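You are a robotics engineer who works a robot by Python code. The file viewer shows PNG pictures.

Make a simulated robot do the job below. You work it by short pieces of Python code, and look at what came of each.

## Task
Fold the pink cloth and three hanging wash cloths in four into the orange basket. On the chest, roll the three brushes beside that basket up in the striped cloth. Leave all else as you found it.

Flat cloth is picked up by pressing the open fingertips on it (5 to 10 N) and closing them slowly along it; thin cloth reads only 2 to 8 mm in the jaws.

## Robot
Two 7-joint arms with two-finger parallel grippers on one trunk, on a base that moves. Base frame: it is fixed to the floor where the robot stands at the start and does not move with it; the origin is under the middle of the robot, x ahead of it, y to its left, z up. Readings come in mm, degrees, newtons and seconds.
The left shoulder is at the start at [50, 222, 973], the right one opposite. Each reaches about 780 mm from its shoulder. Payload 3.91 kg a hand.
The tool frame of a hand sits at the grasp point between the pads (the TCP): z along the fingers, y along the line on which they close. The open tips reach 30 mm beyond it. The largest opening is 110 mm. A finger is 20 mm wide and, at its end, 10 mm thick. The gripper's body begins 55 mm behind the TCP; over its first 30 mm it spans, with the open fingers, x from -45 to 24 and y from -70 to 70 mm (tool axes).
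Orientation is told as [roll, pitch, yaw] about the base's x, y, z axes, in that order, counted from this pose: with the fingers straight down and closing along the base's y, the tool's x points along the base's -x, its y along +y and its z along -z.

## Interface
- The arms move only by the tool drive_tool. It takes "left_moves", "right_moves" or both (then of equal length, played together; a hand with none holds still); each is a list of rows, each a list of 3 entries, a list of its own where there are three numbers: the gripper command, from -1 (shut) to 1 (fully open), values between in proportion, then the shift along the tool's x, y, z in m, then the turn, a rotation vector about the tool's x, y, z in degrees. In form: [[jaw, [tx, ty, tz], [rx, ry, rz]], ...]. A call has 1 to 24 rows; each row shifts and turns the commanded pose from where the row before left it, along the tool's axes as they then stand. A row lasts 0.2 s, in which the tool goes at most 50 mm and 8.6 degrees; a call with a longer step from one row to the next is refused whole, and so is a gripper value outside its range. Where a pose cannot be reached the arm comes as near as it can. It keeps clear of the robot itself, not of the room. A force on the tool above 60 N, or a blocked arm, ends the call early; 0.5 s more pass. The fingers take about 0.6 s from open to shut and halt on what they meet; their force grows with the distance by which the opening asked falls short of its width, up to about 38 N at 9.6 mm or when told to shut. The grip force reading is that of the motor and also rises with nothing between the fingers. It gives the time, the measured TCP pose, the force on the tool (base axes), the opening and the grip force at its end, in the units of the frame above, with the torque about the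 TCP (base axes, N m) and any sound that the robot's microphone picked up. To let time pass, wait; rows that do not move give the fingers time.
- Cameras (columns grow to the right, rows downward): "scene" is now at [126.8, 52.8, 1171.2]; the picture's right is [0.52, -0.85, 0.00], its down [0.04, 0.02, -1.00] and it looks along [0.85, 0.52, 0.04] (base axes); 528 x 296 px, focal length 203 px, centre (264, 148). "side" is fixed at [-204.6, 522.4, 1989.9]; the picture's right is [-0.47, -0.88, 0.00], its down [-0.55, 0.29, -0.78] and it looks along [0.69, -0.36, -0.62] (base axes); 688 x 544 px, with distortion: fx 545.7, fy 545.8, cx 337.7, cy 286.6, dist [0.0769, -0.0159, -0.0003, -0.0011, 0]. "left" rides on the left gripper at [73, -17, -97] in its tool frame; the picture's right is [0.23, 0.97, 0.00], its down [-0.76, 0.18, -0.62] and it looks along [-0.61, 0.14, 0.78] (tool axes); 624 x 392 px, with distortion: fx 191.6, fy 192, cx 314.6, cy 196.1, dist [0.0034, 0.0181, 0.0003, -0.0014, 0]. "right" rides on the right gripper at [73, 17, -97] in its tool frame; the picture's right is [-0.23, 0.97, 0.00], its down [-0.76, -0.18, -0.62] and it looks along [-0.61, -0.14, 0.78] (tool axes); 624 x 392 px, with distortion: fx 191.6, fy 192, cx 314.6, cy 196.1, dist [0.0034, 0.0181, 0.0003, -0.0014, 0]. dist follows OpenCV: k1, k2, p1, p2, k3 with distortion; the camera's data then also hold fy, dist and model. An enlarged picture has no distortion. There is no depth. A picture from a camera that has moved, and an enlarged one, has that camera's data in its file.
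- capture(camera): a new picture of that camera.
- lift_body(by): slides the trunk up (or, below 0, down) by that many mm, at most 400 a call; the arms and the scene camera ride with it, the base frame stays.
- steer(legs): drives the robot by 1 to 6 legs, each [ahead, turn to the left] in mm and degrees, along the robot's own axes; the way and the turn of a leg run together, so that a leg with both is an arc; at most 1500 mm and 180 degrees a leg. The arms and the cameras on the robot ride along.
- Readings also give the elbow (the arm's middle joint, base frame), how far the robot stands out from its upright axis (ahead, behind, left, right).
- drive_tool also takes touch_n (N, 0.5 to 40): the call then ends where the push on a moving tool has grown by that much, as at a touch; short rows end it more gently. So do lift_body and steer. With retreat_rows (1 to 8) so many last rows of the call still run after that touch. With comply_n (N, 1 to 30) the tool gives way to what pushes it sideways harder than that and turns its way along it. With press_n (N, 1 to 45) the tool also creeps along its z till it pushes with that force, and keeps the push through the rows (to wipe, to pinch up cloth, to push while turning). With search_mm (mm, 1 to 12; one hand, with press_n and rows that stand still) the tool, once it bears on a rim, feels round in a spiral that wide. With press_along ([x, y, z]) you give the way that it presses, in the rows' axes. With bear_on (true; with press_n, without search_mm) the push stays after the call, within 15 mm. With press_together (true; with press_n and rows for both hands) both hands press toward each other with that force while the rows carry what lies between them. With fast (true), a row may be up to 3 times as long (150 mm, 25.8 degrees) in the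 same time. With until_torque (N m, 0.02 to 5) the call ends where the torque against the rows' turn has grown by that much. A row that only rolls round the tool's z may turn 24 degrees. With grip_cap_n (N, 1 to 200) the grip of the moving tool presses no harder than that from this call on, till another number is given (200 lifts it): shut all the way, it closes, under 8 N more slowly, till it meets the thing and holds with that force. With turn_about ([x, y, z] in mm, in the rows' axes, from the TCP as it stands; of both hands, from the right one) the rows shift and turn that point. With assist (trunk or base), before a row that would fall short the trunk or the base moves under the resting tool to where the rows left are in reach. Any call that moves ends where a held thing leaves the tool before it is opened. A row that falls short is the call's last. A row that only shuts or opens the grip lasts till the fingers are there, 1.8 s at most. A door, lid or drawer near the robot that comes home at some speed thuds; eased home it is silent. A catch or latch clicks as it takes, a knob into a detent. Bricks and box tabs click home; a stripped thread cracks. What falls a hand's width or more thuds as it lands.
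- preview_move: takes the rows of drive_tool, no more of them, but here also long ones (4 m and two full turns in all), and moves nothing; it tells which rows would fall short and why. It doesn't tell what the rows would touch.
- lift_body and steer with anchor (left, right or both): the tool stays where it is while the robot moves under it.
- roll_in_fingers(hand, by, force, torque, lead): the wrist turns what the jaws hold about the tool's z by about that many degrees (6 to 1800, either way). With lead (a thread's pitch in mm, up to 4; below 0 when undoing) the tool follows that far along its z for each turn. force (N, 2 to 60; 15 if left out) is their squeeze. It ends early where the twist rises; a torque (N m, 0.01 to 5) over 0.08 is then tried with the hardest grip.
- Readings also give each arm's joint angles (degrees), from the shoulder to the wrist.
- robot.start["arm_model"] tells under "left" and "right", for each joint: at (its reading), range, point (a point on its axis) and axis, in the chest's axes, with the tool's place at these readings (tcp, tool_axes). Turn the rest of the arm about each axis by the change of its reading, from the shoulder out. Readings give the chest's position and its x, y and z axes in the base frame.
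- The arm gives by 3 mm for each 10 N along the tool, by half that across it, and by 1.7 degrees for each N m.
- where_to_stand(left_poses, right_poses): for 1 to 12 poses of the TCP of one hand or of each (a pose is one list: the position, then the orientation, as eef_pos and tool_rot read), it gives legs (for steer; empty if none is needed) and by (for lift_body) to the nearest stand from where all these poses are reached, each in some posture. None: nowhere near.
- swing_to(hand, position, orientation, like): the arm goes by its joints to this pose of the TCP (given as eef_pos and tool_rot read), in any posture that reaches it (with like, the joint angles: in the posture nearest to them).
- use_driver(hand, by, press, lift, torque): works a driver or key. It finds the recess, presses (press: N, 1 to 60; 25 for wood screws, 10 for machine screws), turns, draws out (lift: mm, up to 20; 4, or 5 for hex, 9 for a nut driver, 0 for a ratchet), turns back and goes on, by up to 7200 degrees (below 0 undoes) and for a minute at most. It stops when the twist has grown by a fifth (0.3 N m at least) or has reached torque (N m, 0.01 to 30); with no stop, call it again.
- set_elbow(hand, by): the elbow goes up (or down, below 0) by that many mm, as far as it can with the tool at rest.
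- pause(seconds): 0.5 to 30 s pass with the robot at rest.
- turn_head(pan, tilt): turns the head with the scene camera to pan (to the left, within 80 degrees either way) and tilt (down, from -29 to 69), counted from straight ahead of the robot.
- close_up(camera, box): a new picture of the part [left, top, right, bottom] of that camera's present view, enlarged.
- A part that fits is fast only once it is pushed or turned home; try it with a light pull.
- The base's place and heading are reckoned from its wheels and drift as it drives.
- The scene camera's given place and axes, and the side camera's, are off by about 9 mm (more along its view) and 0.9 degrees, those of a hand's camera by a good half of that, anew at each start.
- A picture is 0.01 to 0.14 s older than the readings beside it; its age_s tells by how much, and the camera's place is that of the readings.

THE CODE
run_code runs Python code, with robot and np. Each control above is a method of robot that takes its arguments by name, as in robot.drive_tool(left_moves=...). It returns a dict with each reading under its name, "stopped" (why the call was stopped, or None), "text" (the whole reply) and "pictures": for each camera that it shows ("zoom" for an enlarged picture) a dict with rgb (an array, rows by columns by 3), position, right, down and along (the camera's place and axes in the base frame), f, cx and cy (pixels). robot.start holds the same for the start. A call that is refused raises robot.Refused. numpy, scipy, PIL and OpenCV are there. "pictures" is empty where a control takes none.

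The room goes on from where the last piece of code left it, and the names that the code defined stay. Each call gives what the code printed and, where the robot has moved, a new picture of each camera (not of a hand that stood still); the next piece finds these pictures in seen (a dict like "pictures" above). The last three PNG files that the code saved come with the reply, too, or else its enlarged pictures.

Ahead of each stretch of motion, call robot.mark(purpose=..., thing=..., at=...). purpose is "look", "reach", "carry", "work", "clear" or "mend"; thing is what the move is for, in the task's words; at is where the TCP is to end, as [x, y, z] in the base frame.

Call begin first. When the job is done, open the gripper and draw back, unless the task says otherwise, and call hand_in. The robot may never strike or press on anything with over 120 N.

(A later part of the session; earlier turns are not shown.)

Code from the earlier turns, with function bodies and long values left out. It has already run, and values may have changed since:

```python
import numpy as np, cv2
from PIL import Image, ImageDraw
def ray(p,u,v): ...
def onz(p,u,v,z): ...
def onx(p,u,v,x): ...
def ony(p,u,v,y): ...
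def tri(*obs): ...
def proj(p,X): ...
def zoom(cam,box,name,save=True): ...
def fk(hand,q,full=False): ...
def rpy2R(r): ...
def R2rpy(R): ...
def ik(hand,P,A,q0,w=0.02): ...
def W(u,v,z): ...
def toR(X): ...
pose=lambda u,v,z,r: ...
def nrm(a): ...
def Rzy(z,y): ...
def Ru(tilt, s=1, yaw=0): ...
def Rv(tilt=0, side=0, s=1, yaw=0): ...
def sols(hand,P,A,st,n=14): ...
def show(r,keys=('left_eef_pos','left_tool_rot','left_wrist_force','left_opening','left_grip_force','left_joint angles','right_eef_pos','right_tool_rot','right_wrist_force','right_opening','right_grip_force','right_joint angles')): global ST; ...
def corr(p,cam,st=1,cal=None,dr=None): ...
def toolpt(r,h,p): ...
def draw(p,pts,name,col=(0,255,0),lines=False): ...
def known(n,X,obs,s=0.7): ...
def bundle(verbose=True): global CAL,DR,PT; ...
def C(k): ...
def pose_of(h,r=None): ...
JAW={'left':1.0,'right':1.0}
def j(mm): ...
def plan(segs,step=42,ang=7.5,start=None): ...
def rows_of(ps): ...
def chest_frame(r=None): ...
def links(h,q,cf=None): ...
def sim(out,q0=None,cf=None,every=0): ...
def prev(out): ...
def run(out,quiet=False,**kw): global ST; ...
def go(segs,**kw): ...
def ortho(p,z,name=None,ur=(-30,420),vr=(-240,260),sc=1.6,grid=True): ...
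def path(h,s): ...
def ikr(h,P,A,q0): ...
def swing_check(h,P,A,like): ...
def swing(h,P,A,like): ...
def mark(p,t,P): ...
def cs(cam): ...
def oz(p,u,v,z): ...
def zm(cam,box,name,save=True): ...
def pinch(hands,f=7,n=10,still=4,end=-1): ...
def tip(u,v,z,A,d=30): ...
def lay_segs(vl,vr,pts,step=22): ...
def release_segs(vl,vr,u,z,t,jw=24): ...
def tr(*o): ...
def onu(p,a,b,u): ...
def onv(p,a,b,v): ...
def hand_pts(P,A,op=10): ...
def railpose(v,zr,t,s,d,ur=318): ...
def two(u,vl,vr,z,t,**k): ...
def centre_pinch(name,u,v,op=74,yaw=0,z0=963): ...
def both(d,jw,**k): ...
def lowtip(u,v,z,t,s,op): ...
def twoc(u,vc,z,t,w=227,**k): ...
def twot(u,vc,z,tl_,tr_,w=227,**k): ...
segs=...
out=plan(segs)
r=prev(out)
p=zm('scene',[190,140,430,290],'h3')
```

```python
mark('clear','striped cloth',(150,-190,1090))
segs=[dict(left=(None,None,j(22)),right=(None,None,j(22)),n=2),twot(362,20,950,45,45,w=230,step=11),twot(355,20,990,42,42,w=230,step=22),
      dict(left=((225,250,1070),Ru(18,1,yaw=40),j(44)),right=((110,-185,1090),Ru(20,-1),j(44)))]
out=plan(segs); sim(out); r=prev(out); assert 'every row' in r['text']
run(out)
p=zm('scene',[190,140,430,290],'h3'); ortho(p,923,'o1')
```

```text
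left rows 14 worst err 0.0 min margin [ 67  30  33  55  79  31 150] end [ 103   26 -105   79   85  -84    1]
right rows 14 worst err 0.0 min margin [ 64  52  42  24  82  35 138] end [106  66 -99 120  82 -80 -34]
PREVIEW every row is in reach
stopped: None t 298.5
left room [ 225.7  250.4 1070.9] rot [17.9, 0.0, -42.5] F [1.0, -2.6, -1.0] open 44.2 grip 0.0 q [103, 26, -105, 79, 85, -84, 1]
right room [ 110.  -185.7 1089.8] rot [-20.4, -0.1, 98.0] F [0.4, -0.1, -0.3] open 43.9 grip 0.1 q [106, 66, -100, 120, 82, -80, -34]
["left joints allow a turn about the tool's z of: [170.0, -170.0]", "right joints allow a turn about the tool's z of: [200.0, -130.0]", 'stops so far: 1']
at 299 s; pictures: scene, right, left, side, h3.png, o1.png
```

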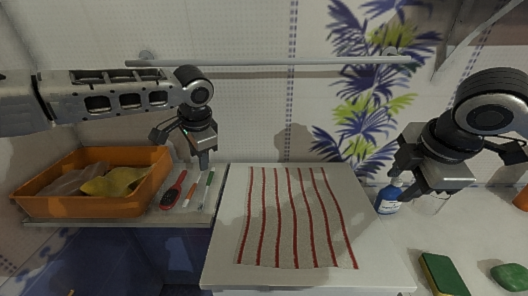

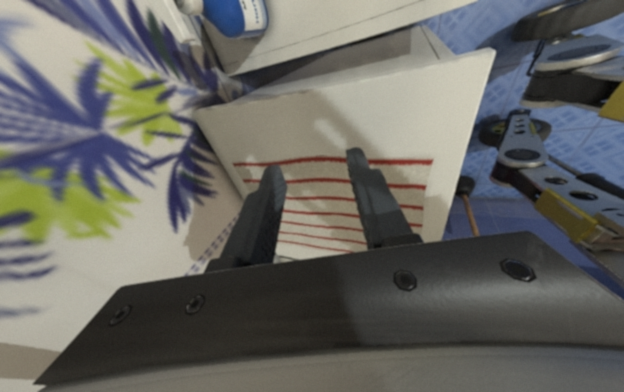

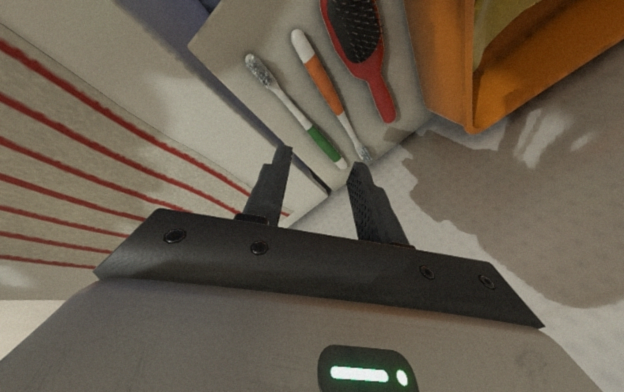

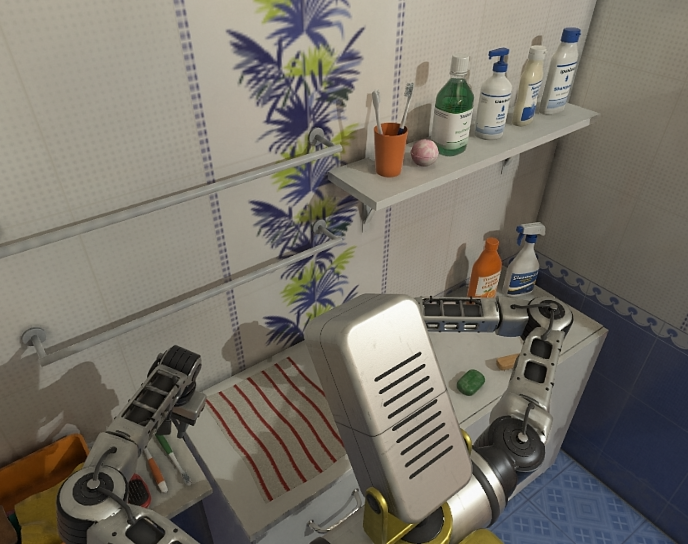

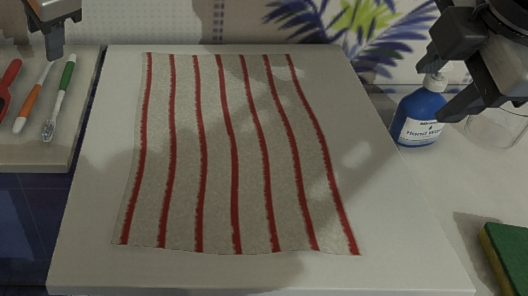

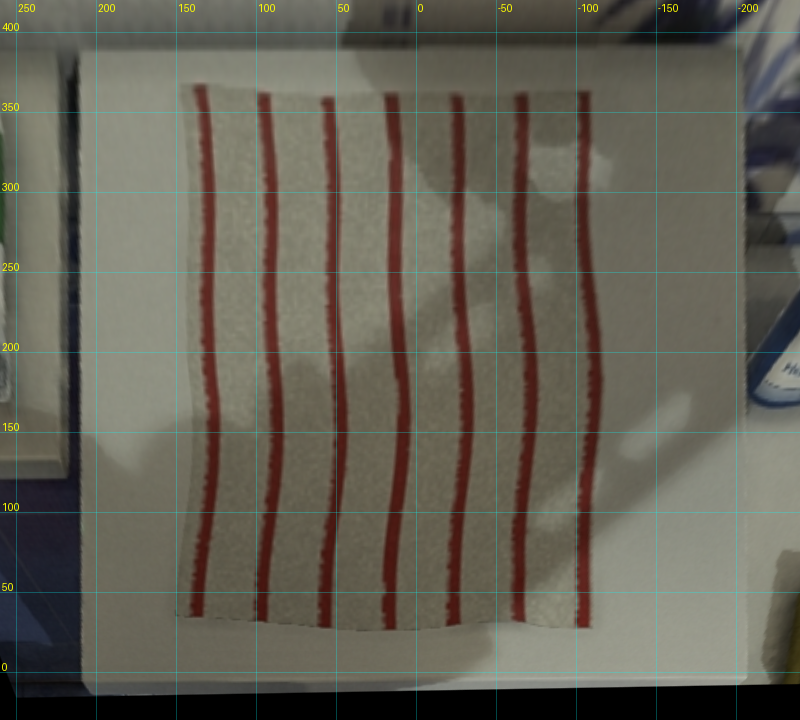

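```python
p=zm('left',[220,0,440,180],'lb1'); p2=zm('scene',[150,150,230,220],'hb1')
ims=[ortho(q,927,None,ur=(140,390),vr=(235,410),sc=2.4) for q in(p,C('br1'),p2)]
im=np.hstack(ims); I=Image.fromarray(im); d=ImageDraw.Draw(I,'RGBA'); H,Wd=ims[0].shape[:2]
for ox in(0,Wd,2*Wd):
    for u in range(150,390,25): y=(390-u)*2.4; d.line([ox,y,ox+Wd,y],fill=(0,255,255,60)); d.text((ox+2,y-11),str(u),fill=(255,255,0))
    for v in range(250,410,25): x=ox+(410-v)*2.4; d.line([x,0,x,H],fill=(0,255,255,60)); d.text((x+2,2),str(v),fill=(255,255,0))
I.save('o1.png')
```

```text
at 299 s; pictures: lb1.png, hb1.png, o1.png
```

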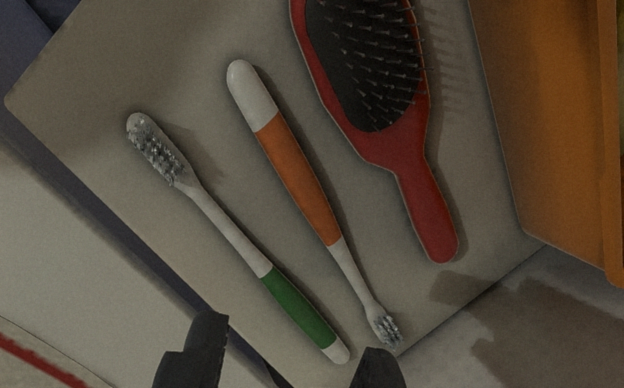

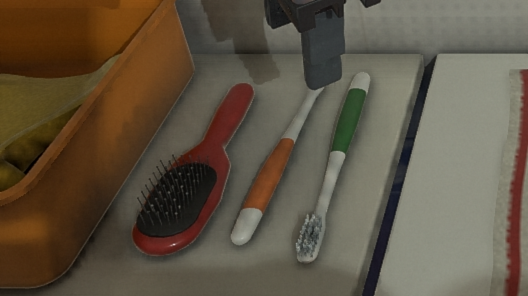

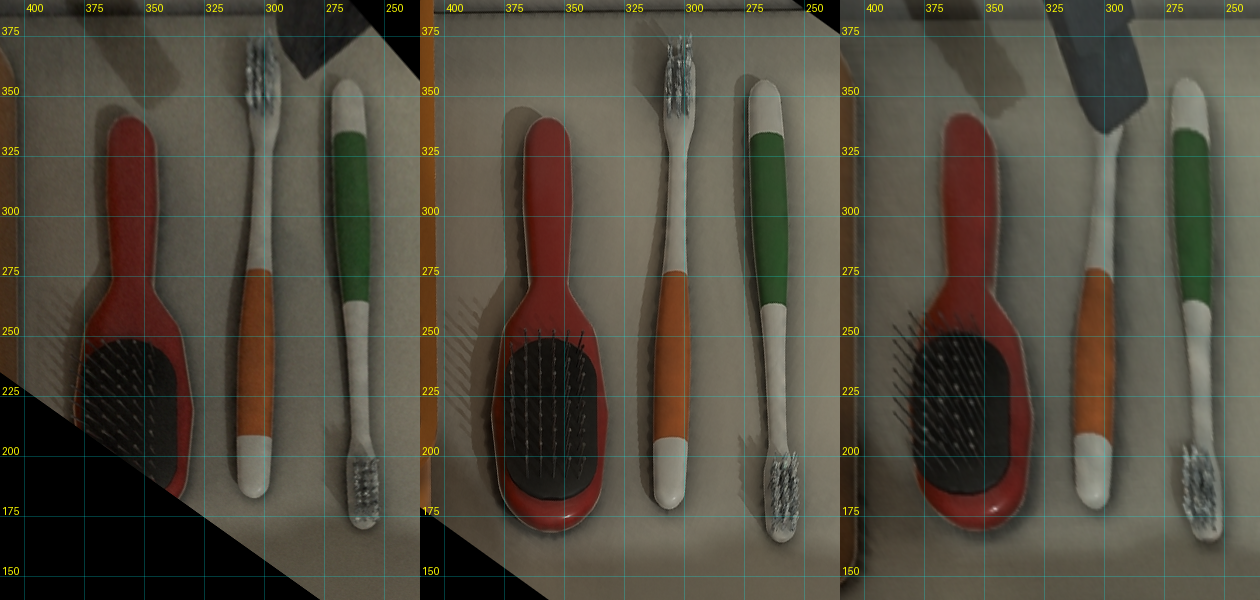

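```python
mark('reach','green toothbrush',(281,263,949))
A=Rv(8,yaw=2)
out=plan([dict(left=(*tip(284,263,965,A),j(34))),dict(left=tip(285,263,928,A),step=19)]); sim(out); r=prev(out); assert 'every row' in r['text']
run(out,quiet=True)
r=go([dict(left=tip(285,263,914,A),step=3)],touch_n=5)
p=zm('left',[220,80,420,220],'l3')
```

```text
left rows 10 worst err 0.0 min margin [ 69  42  43  47  72  32 139] end [  87   19 -101   49   91  -72   32]
PREVIEW every row is in reach
["left joints allow a turn about the tool's z of: [200.0, -140.0]", 'stops so far: 1']
stopped: stopped in row 5 (left hand): the force on the tool changed by as much as was asked; the commanded pose now lies on the row's line, as far along as the tool got t 302.5
left room [280.5 263.3 951.5] rot [0.0, -8.0, 9.7] F [-0.7, -2.8, 0.2] open 35.2 grip 0.1 q [86, 19, -102, 49, 92, -71, 32]
right room [ 110.2 -185.6 1089.6] rot [-20.2, -0.1, 98.0] F [-0.1, -0.9, -0.1] open 43.9 grip 0.0 q [106, 66, -100, 120, 82, -80, -34]
["left joints allow a turn about the tool's z of: [200.0, -140.0]", 'stops so far: 1', "stopped in row 5 (left hand): the force on the tool changed by as much as was asked; the commanded pose now lies on the row's line, as far along as the tool got"]
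  !! left off target by [-0.3  0.4  7.8]
at 302 s; pictures: scene, left, side, l3.png
```

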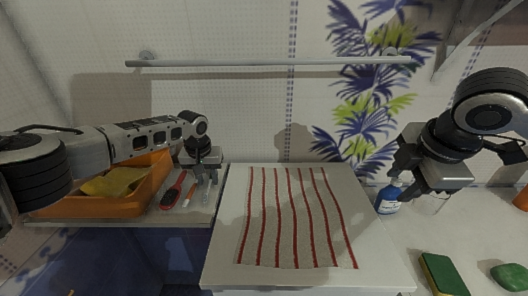

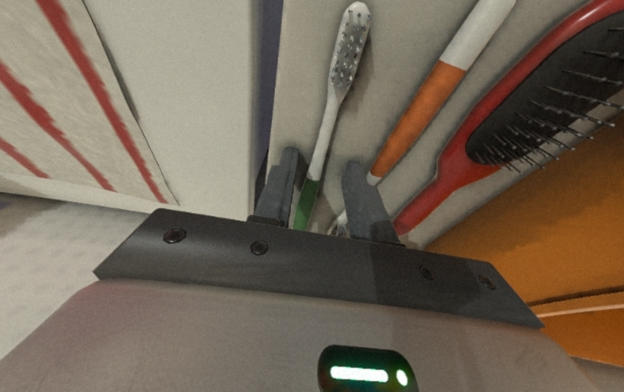

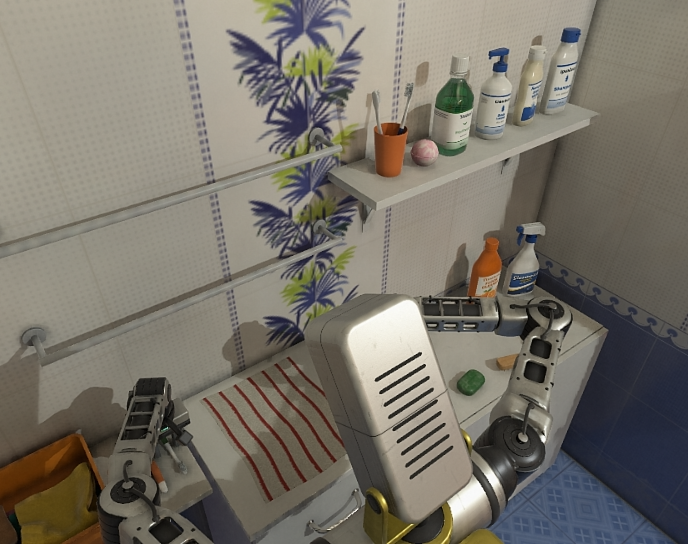

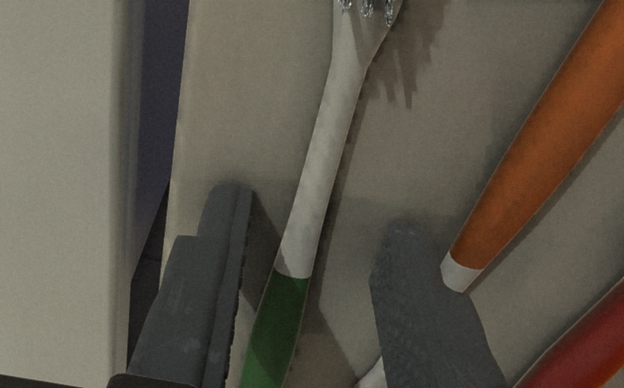

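```python
def grip(h,cap=16,n=4): return go([{h:(None,None,-1),'n':n}],grip_cap_n=cap)
r=grip('left'); assert 6<r['left_opening']<18
def place_brush(name,u,v,A,z=925.5,op=24,via=None):
    mark('carry',name,(u,v,z+30))
    P0,A0=pose_of('left')
    out=plan([dict(left=(P0+[-5,0,42],),step=25),dict(left=tip(u+10,v+15,975,A)),dict(left=tip(u,v,940,A),step=22),dict(left=tip(u,v,z,A),step=8)])
    r=prev(out); assert 'every row' in r['text']
    r=run(out); return r
r=place_brush('green toothbrush',198,-12,Rv(8,yaw=-90))
p=zm('scene',[190,140,430,290],'h3')
```

```text
stopped: None t 304.6
left room [280.5 263.2 951.5] rot [0.0, -8.0, 9.7] F [-0.4, -2.9, -0.4] open 10.7 grip 13.8 q [86, 19, -102, 49, 92, -71, 32]
right room [ 110.3 -185.7 1089.7] rot [-20.2, -0.1, 98.0] F [-0.1, -0.8, -0.2] open 43.9 grip 0.1 q [106, 66, -100, 120, 82, -80, -34]
["left joints allow a turn about the tool's z of: [200.0, -140.0]", 'stops so far: 1']
PREVIEW every row is in reach
stopped: None t 308.8
left room [198.2  -8.3 953.7] rot [0.1, -8.0, -82.2] F [-0.5, -1.5, 1.3] open 10.7 grip 14.5 q [82, -12, -94, 39, 93, -76, -41]
right room [ 110.3 -185.7 1089.6] rot [-20.2, -0.1, 98.0] F [-0.3, -1.1, 0.7] open 43.9 grip 0.1 q [106, 66, -100, 120, 82, -80, -34]
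["left joints allow a turn about the tool's z of: [130.0, -210.0]", 'stops so far: 1']
at 309 s; pictures: scene, left, side, h3.png
```

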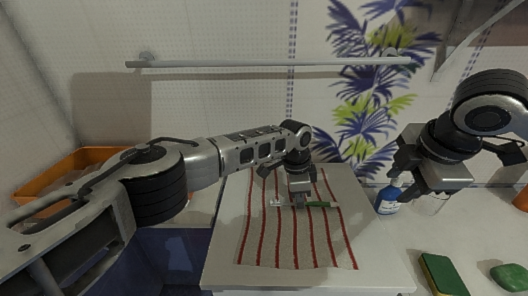

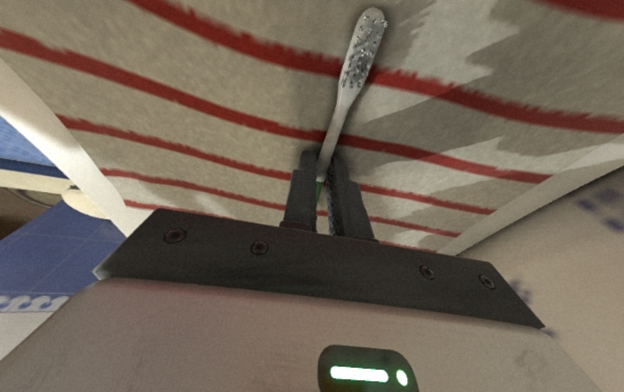

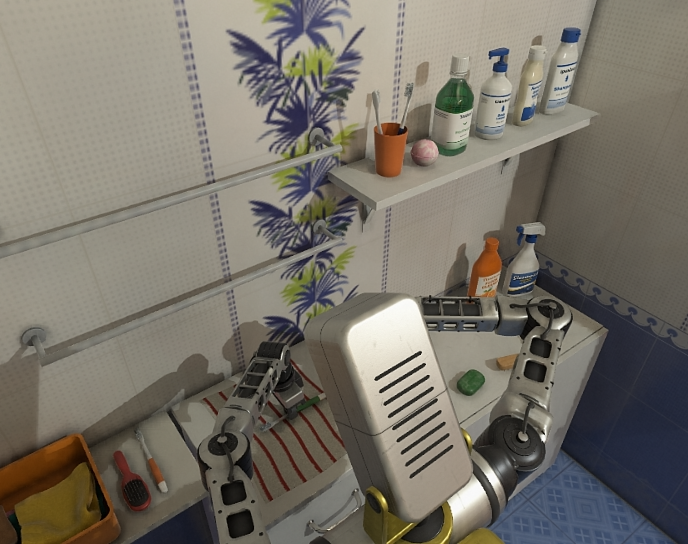

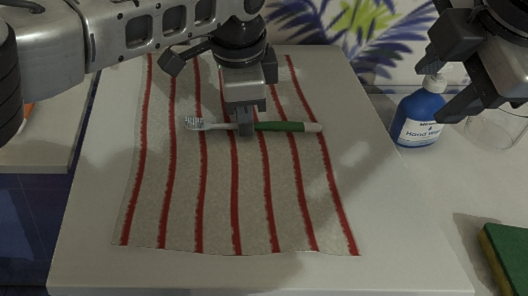

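```python
h3=C('h3'); print(oz(h3,183,122,928),oz(h3,322,127,928), oz(h3,254,126,932), oz(cs('left'),374,8,927))
ortho(h3,927,'o1',ur=(100,300),vr=(-150,180),sc=2.4)
```

```text
[202.5  74.1 928. ] [ 195.3 -117.2  928. ] [192.5 -23.3 932. ] [199.   69.9 927. ]
at 309 s; pictures: o1.png
```

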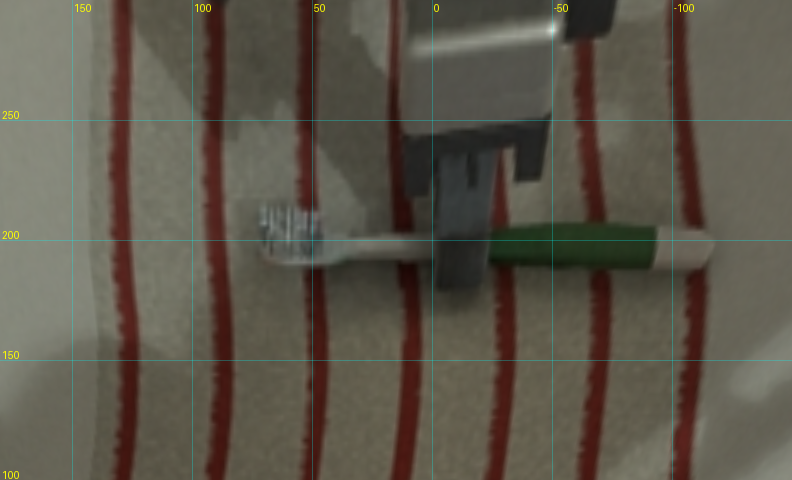

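```python
l3=C('l3')
print('green junction at pick',oz(l3,292,277,930),'orange junction',oz(l3,463,263,930))
p=zm('side',[100,415,205,520],'br2')
ims=[ortho(q,929,None,ur=(140,390),vr=(235,410),sc=2.4) for q in(C('br1'),l3,p)]
Image.fromarray(np.hstack(ims)).save('o1.png')
```

```text
green junction at pick [292.9 259.6 930. ] orange junction [275.6 299.5 930. ]
at 309 s; pictures: br2.png, o1.png
```

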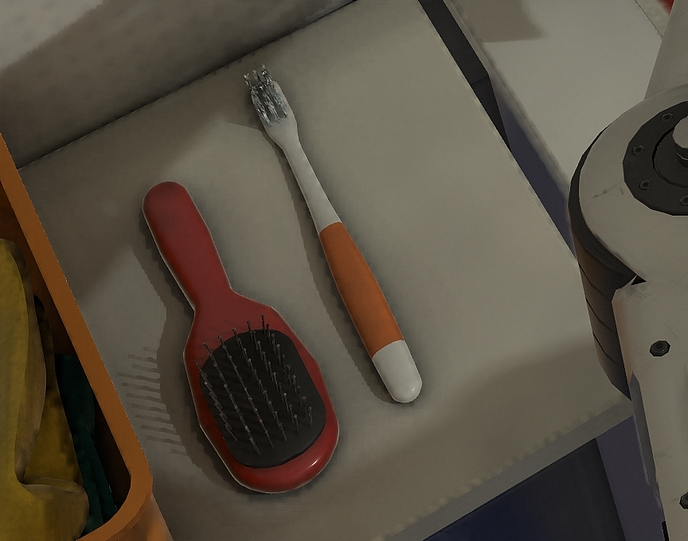

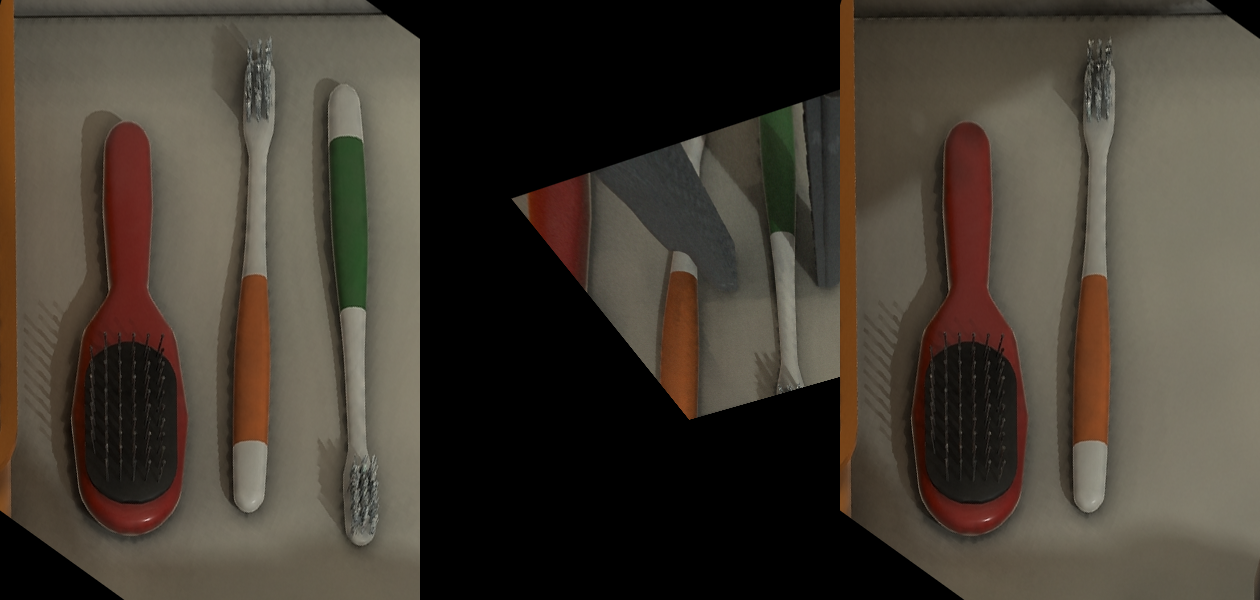

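```python
A=Rv(8,yaw=-90)
mark('carry','green toothbrush',(198,26,955))
go([dict(left=tip(198,-4,931,A)),dict(left=tip(198,16,931,A)),dict(left=tip(198,22,925,A))],quiet=True)
mark('reach','orange toothbrush',(254,303,951))
A2=Rv(8,yaw=-1.3)
out=plan([dict(left=(None,None,j(26)),n=2),dict(left=tip(198,24,975,A),step=26),dict(left=(*tip(256,302,985,A2),j(36))),dict(left=tip(258,302,945,A2),step=20)])
r=prev(out); assert 'every row' in r['text']; run(out)
p=zm('left',[200,0,440,220],'l3'); p=zm('scene',[190,140,430,290],'h3')
ortho(C('l3'),928,'o1',ur=(140,390),vr=(235,410),sc=2.4)
```

```text
["left joints allow a turn about the tool's z of: [130.0, -210.0]", 'stops so far: 1']
PREVIEW every row is in reach
stopped: None t 314.3
left room [255.3 301.1 974.9] rot [0.1, -8.1, 6.0] F [-0.6, 0.0, 0.8] open 34.6 grip 0.0 q [89, 30, -101, 63, 90, -73, 31]
right room [ 110.3 -185.7 1089.6] rot [-20.2, -0.1, 98.0] F [0.1, 0.0, 0.7] open 43.9 grip 0.0 q [106, 66, -99, 120, 82, -80, -34]
["left joints allow a turn about the tool's z of: [200.0, -140.0]", 'stops so far: 1']
at 314 s; pictures: scene, left, side, l3.png, h3.png, o1.png
```

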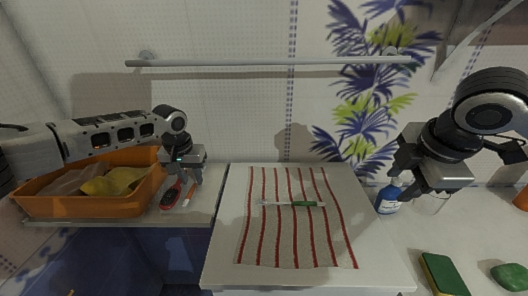

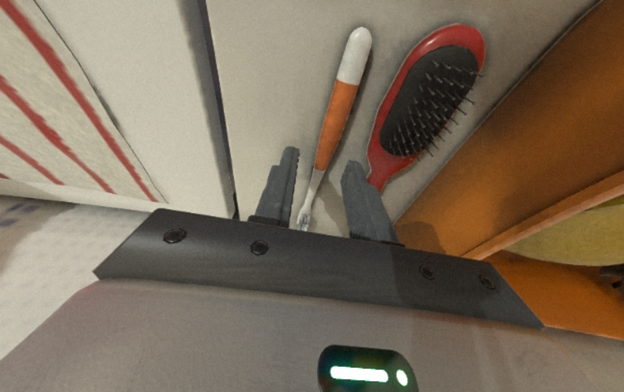

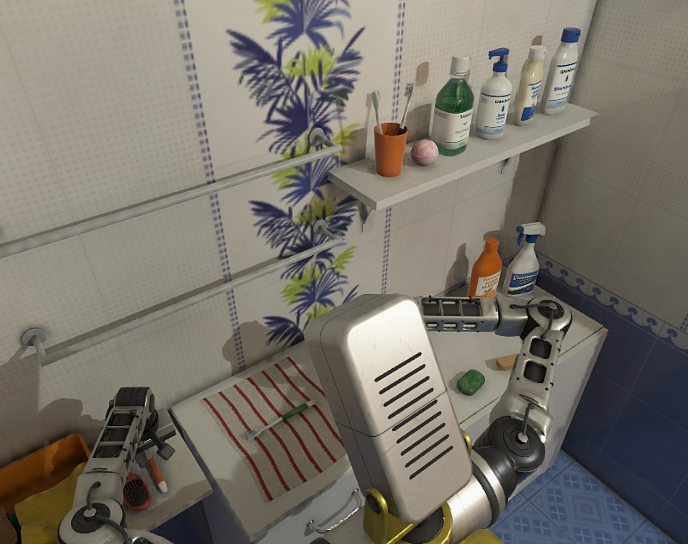

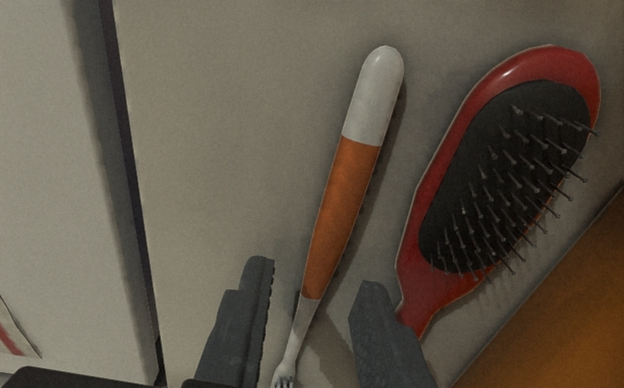

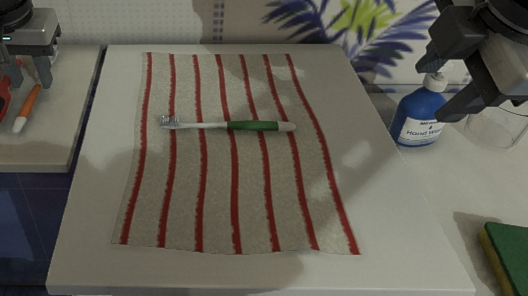

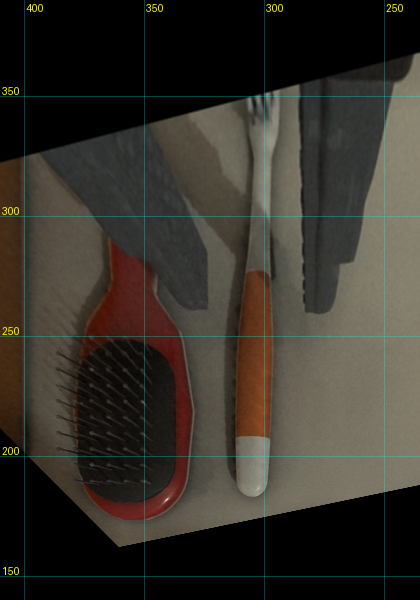

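```python
go([dict(left=(*tip(258,303,930,A2),j(32)),step=15),dict(left=tip(258,303,922.3,A2),step=5)],quiet=True)
r=grip('left'); assert 6<r['left_opening']<18
r=place_brush('orange toothbrush',134,30,Rv(8,yaw=-90),z=925.5)
p=zm('scene',[190,140,430,290],'h3'); ortho(p,927,'o1',ur=(50,300),vr=(-150,180),sc=2.4)
```

```text
["left joints allow a turn about the tool's z of: [200.0, -140.0]", 'stops so far: 1']
stopped: None t 317.1
left room [253.5 303.4 952.1] rot [0.1, -8.2, 6.6] F [-1.1, -1.8, 0.5] open 13.3 grip 15.3 q [87, 30, -101, 62, 89, -70, 31]
right room [ 110.3 -185.7 1089.7] rot [-20.2, -0.1, 98.0] F [0.1, 0.0, 0.7] open 43.9 grip 0.0 q [106, 66, -99, 120, 82, -80, -34]
["left joints allow a turn about the tool's z of: [200.0, -140.0]", 'stops so far: 1']
PREVIEW every row is in reach
stopped: None t 321.3
left room [133.9  34.3 955.9] rot [-0.4, -7.9, -82.0] F [-1.7, -0.7, 1.9] open 13.3 grip 14.8 q [86, 6, -99, 74, 92, -72, -23]
right room [ 110.3 -185.7 1089.7] rot [-20.2, -0.1, 98.0] F [-0.5, -1.2, 1.3] open 43.9 grip 0.0 q [106, 66, -100, 120, 82, -80, -34]
["left joints allow a turn about the tool's z of: [140.0, -190.0]", 'stops so far: 1']
at 321 s; pictures: scene, left, side, h3.png, o1.png
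```

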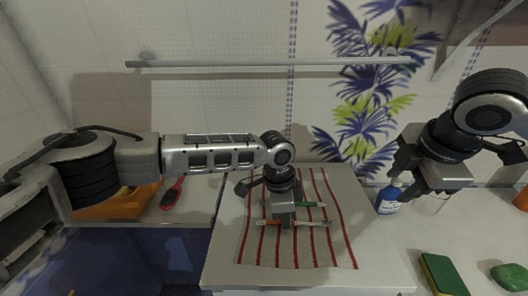

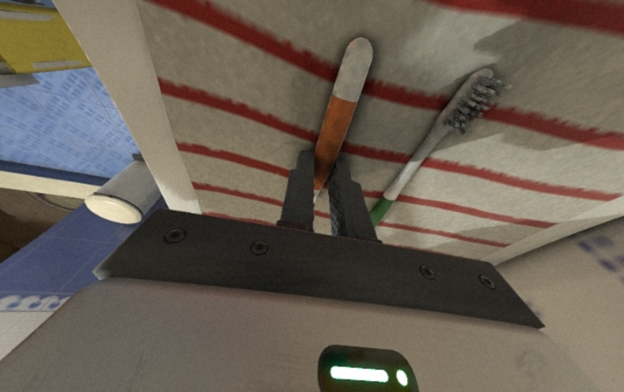

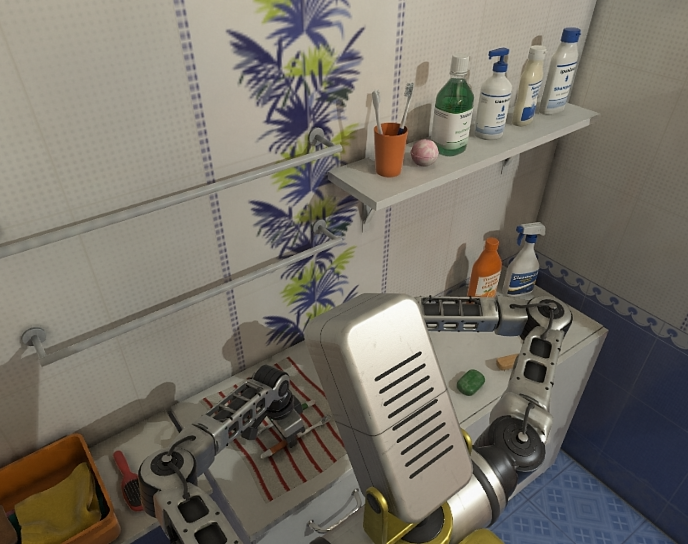

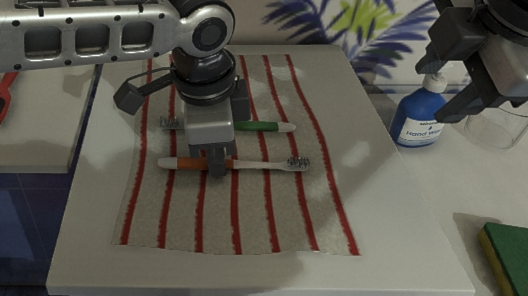

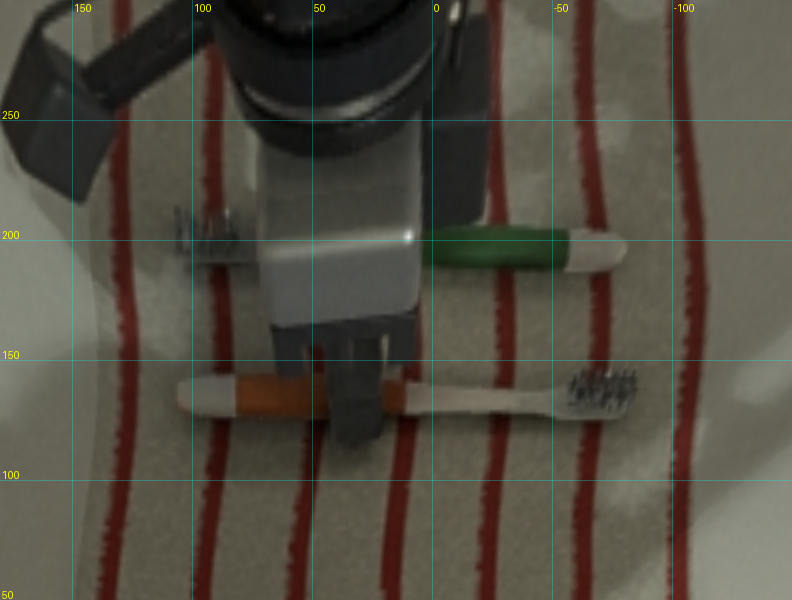

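```python
mark('reach','hairbrush',(280,355,954))
A2=Rv(8,yaw=0.3)
out=plan([dict(left=(None,None,j(27)),n=2),dict(left=tip(134,32,978,Rv(8,yaw=-90)),step=26),dict(left=(*tip(280,352,990,A2),j(38))),dict(left=tip(284,355,945,A2),step=20)])
r=prev(out); assert 'every row' in r['text']; run(out,quiet=True)
r=go([dict(left=tip(284,355,924,A2),step=5)],touch_n=6)
p=zm('left',[200,0,440,220],'l3'); p=zm('scene',[130,125,230,215],'h3')
```

```text
PREVIEW every row is in reach
["left joints allow a turn about the tool's z of: [190.0, -150.0]", 'stops so far: 1']
stopped: None t 327.2
left room [280.3 354.2 953.7] rot [0.0, -8.1, 7.8] F [-0.6, -1.1, 0.1] open 39.0 grip 0.1 q [86, 28, -100, 48, 92, -71, 19]
right room [ 110.3 -185.6 1089.6] rot [-20.2, -0.1, 98.0] F [-0.1, -1.4, 1.9] open 43.9 grip 0.0 q [106, 66, -99, 120, 82, -80, -34]
["left joints allow a turn about the tool's z of: [190.0, -150.0]", 'stops so far: 1']
at 327 s; pictures: scene, left, side, l3.png, h3.png
```

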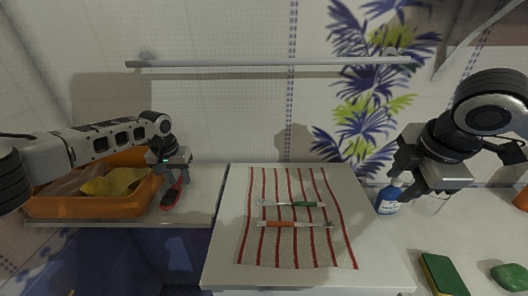

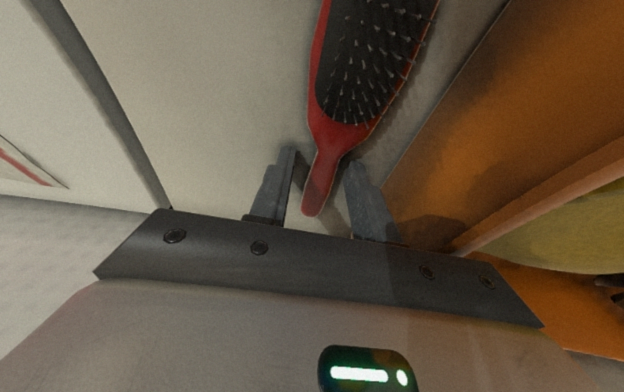

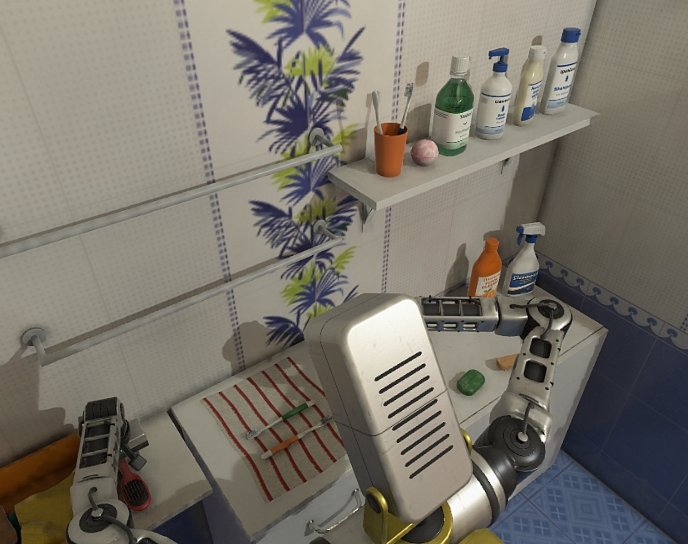

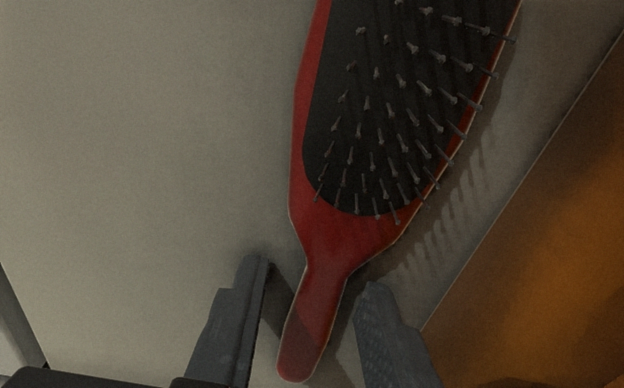

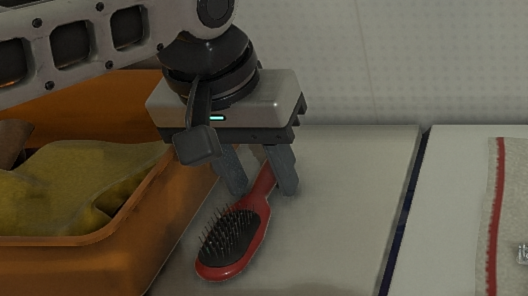

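```python
r=grip('left',cap=22); assert 10<r['left_opening']<24
r=place_brush('hairbrush',165.5,-17,Rv(8,yaw=-90),z=928)
p=zm('scene',[190,140,430,290],'h3'); ortho(p,930,'o1',ur=(50,300),vr=(-150,180),sc=2.4)
```

```text
stopped: None t 328.6
left room [280.3 353.9 953.6] rot [0.0, -8.1, 7.8] F [-0.6, -1.1, 0.1] open 17.9 grip 21.8 q [85, 28, -100, 48, 92, -71, 19]
right room [ 110.3 -185.7 1089.6] rot [-20.2, -0.1, 98.0] F [-0.1, -1.4, 1.9] open 43.9 grip 0.0 q [106, 66, -99, 120, 82, -80, -34]
["left joints allow a turn about the tool's z of: [190.0, -150.0]", 'stops so far: 1']
PREVIEW every row is in reach
stopped: None t 332.8
left room [165.9 -12.9 958.5] rot [-0.2, -8.2, -82.1] F [-0.1, 0.1, 1.6] open 17.9 grip 22.1 q [84, -6, -98, 54, 94, -74, -31]
right room [ 110.2 -185.6 1089.5] rot [-20.2, -0.1, 98.0] F [0.1, 0.0, 0.7] open 43.9 grip 0.0 q [106, 66, -99, 120, 82, -80, -34]
["left joints allow a turn about the tool's z of: [140.0, -200.0]", 'stops so far: 1']
at 333 s; pictures: scene, left, side, h3.png, o1.png
```

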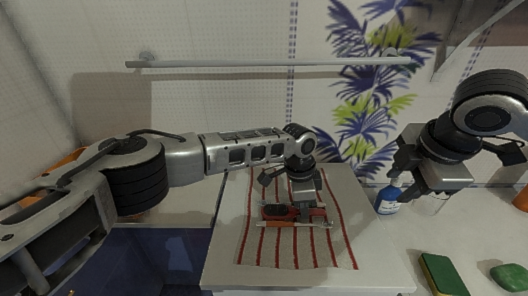

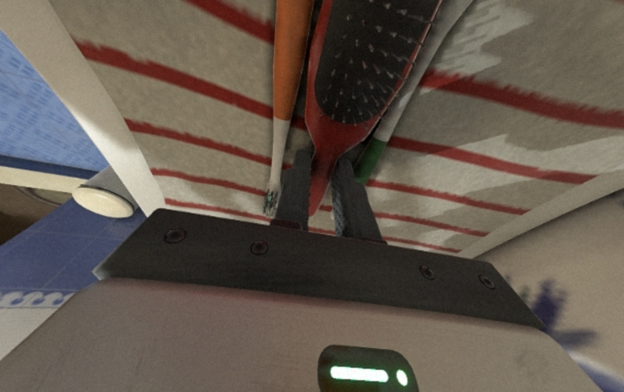

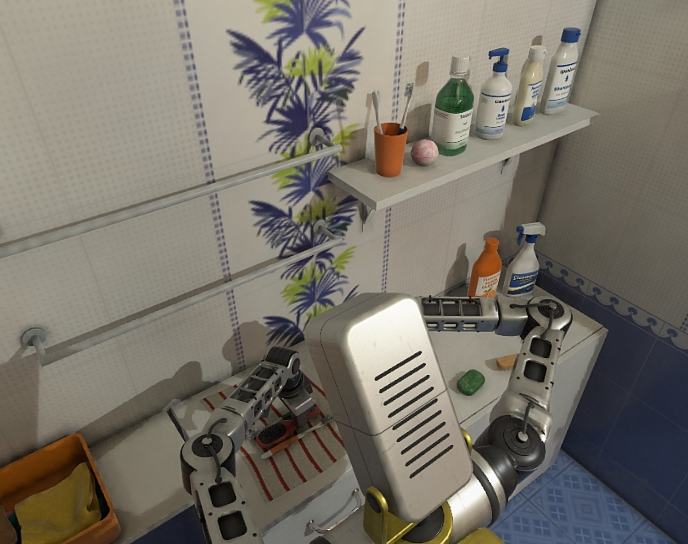

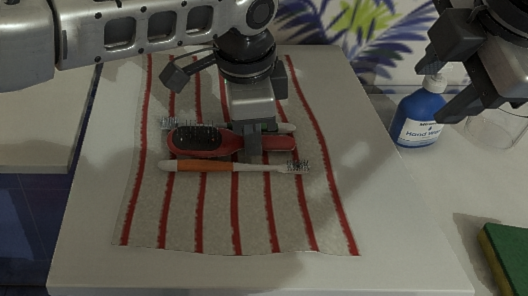

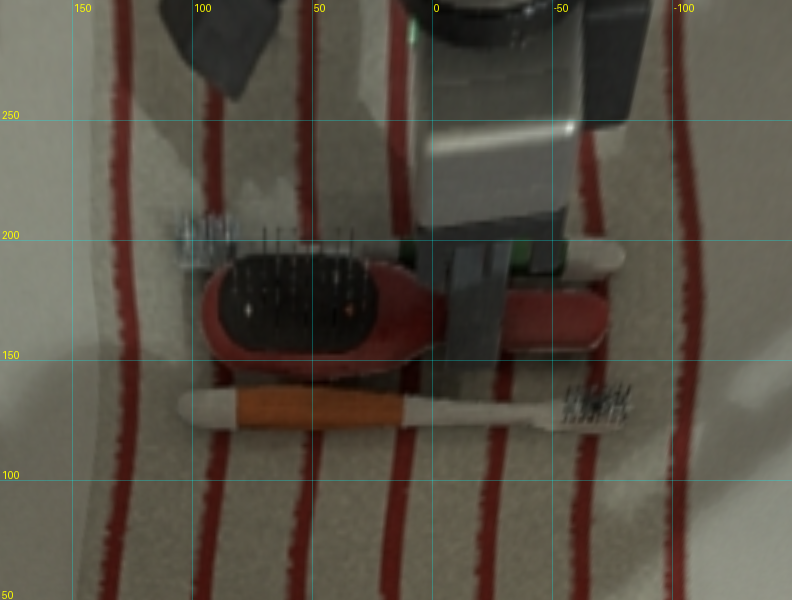

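```python
mark('reach','striped cloth',(42,117,955))
out=plan([dict(left=(None,None,j(25)),n=2),dict(left=tip(165.5,-14,985,Rv(8,yaw=-90)),step=22),
          dict(left=(*tip(55,117,975,Rv()),j(40)),right=(*tip(45,-84,975,Rv()),j(40))),
          dict(left=tip(42,117,928,Rv()),right=tip(38,-76,928,Rv()),step=18)])
sim(out); r=prev(out); assert 'every row' in r['text']; run(out,grip_cap_n=200)
p=zm('scene',[190,140,430,290],'h3'); p=zm('left',[180,60,460,240],'l3'); p=zm('right',[160,60,440,240],'r3')
```

```text
left rows 21 worst err 0.0 min margin [73 17 40 38 67 36 88] end [  92   21 -107  106   87  -74   84]
right rows 21 worst err 0.0 min margin [64 68 43 23 75 30 97] end [  89   45 -104  119   82  -77   75]
PREVIEW every row is in reach
stopped: None t 337.7
left room [ 42.  117.4 957.5] rot [0.0, -0.3, 7.5] F [0.7, -1.0, 0.2] open 41.0 grip 0.1 q [92, 21, -107, 106, 87, -74, 84]
right room [ 38.2 -75.8 958.2] rot [-0.1, 0.3, 7.6] F [0.1, -0.4, -0.4] open 41.0 grip 0.0 q [88, 45, -103, 118, 82, -78, 75]
["left joints allow a turn about the tool's z of: [250.0, -90.0]", "right joints allow a turn about the tool's z of: [100.0, -240.0]", 'stops so far: 1']
at 338 s; pictures: scene, right, left, side, h3.png, l3.png, r3.png
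```

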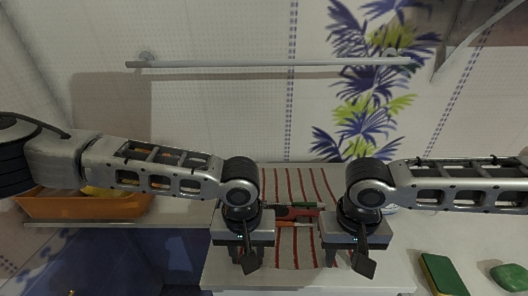

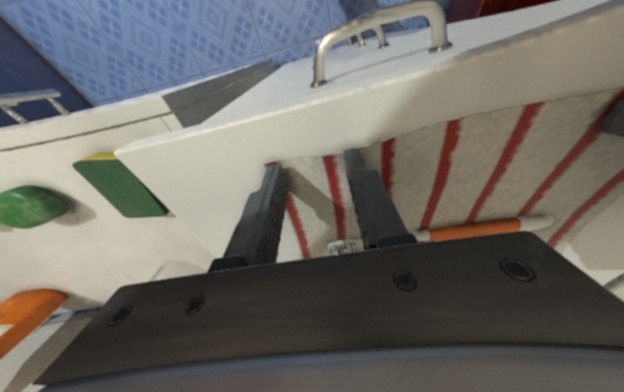

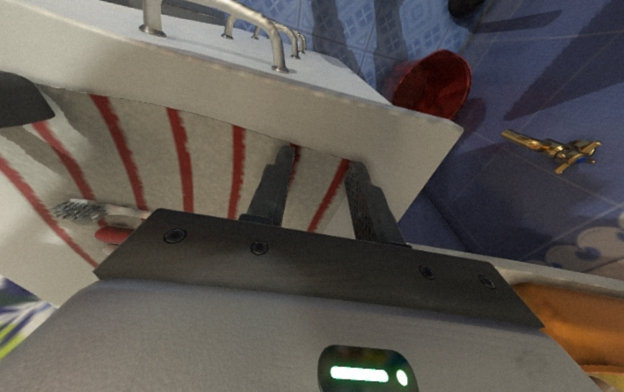

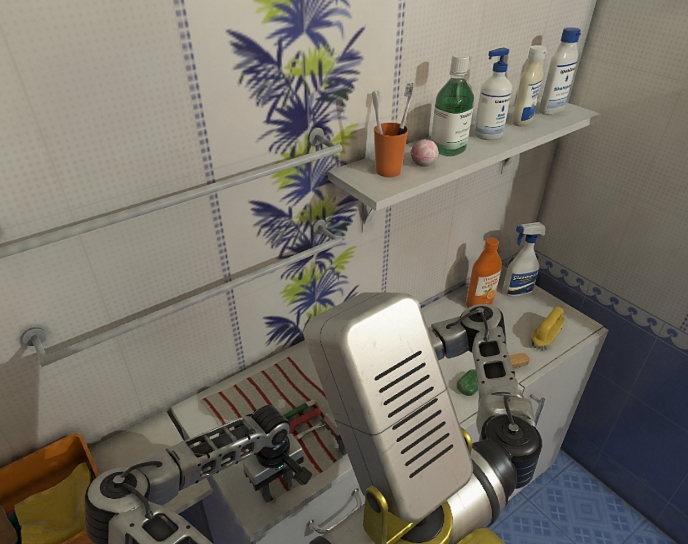

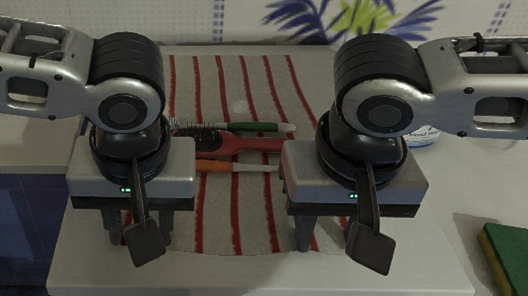

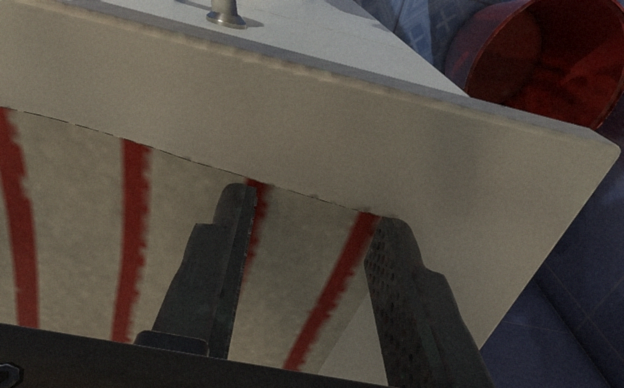

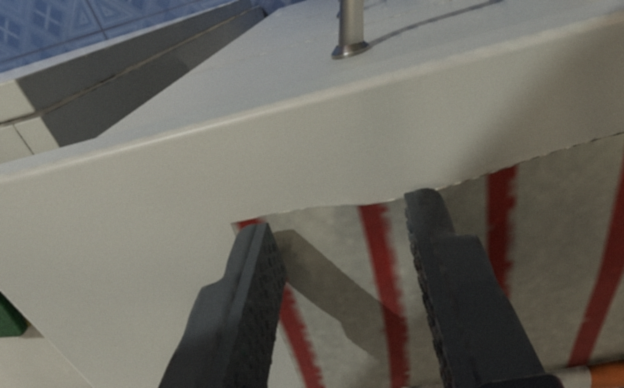

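```python
def pinch2(inward=16,f=7,n=7,still=3):
    mv={}
    for h,sg in(('left',-1),('right',1)):
        A=pose_of(h)[1]; d=A.T@np.array([0,sg*inward/1000/n,0])
        mv[h+'_moves']=[[JAW[h],[0,0,0],[0,0,0]]]*still+[[float(JAW[h]+(-1-JAW[h])*(i+1)/n),d.tolist(),[0,0,0]] for i in range(n)]+[[-1,[0,0,0],[0,0,0]]]*2
    r=robot.drive_tool(**mv,press_n=f); JAW['left']=JAW['right']=-1; show(r); return r
r=pinch2()
p=zm('left',[180,60,460,240],'l3'); p=zm('right',[160,60,440,240],'r3')
```

```text
stopped: None t 340.3
left room [ 42.  102.1 951.4] rot [0.0, -0.6, 7.8] F [0.2, 0.7, 7.1] open 1.8 grip 27.0 q [91, 18, -107, 104, 86, -74, 86]
right room [ 39.1 -60.3 951.5] rot [0.0, -0.1, 7.5] F [0.7, -1.8, 6.7] open 7.0 grip 31.8 q [87, 42, -103, 117, 81, -78, 78]
at 340 s; pictures: scene, right, left, side, l3.png, r3.png
```

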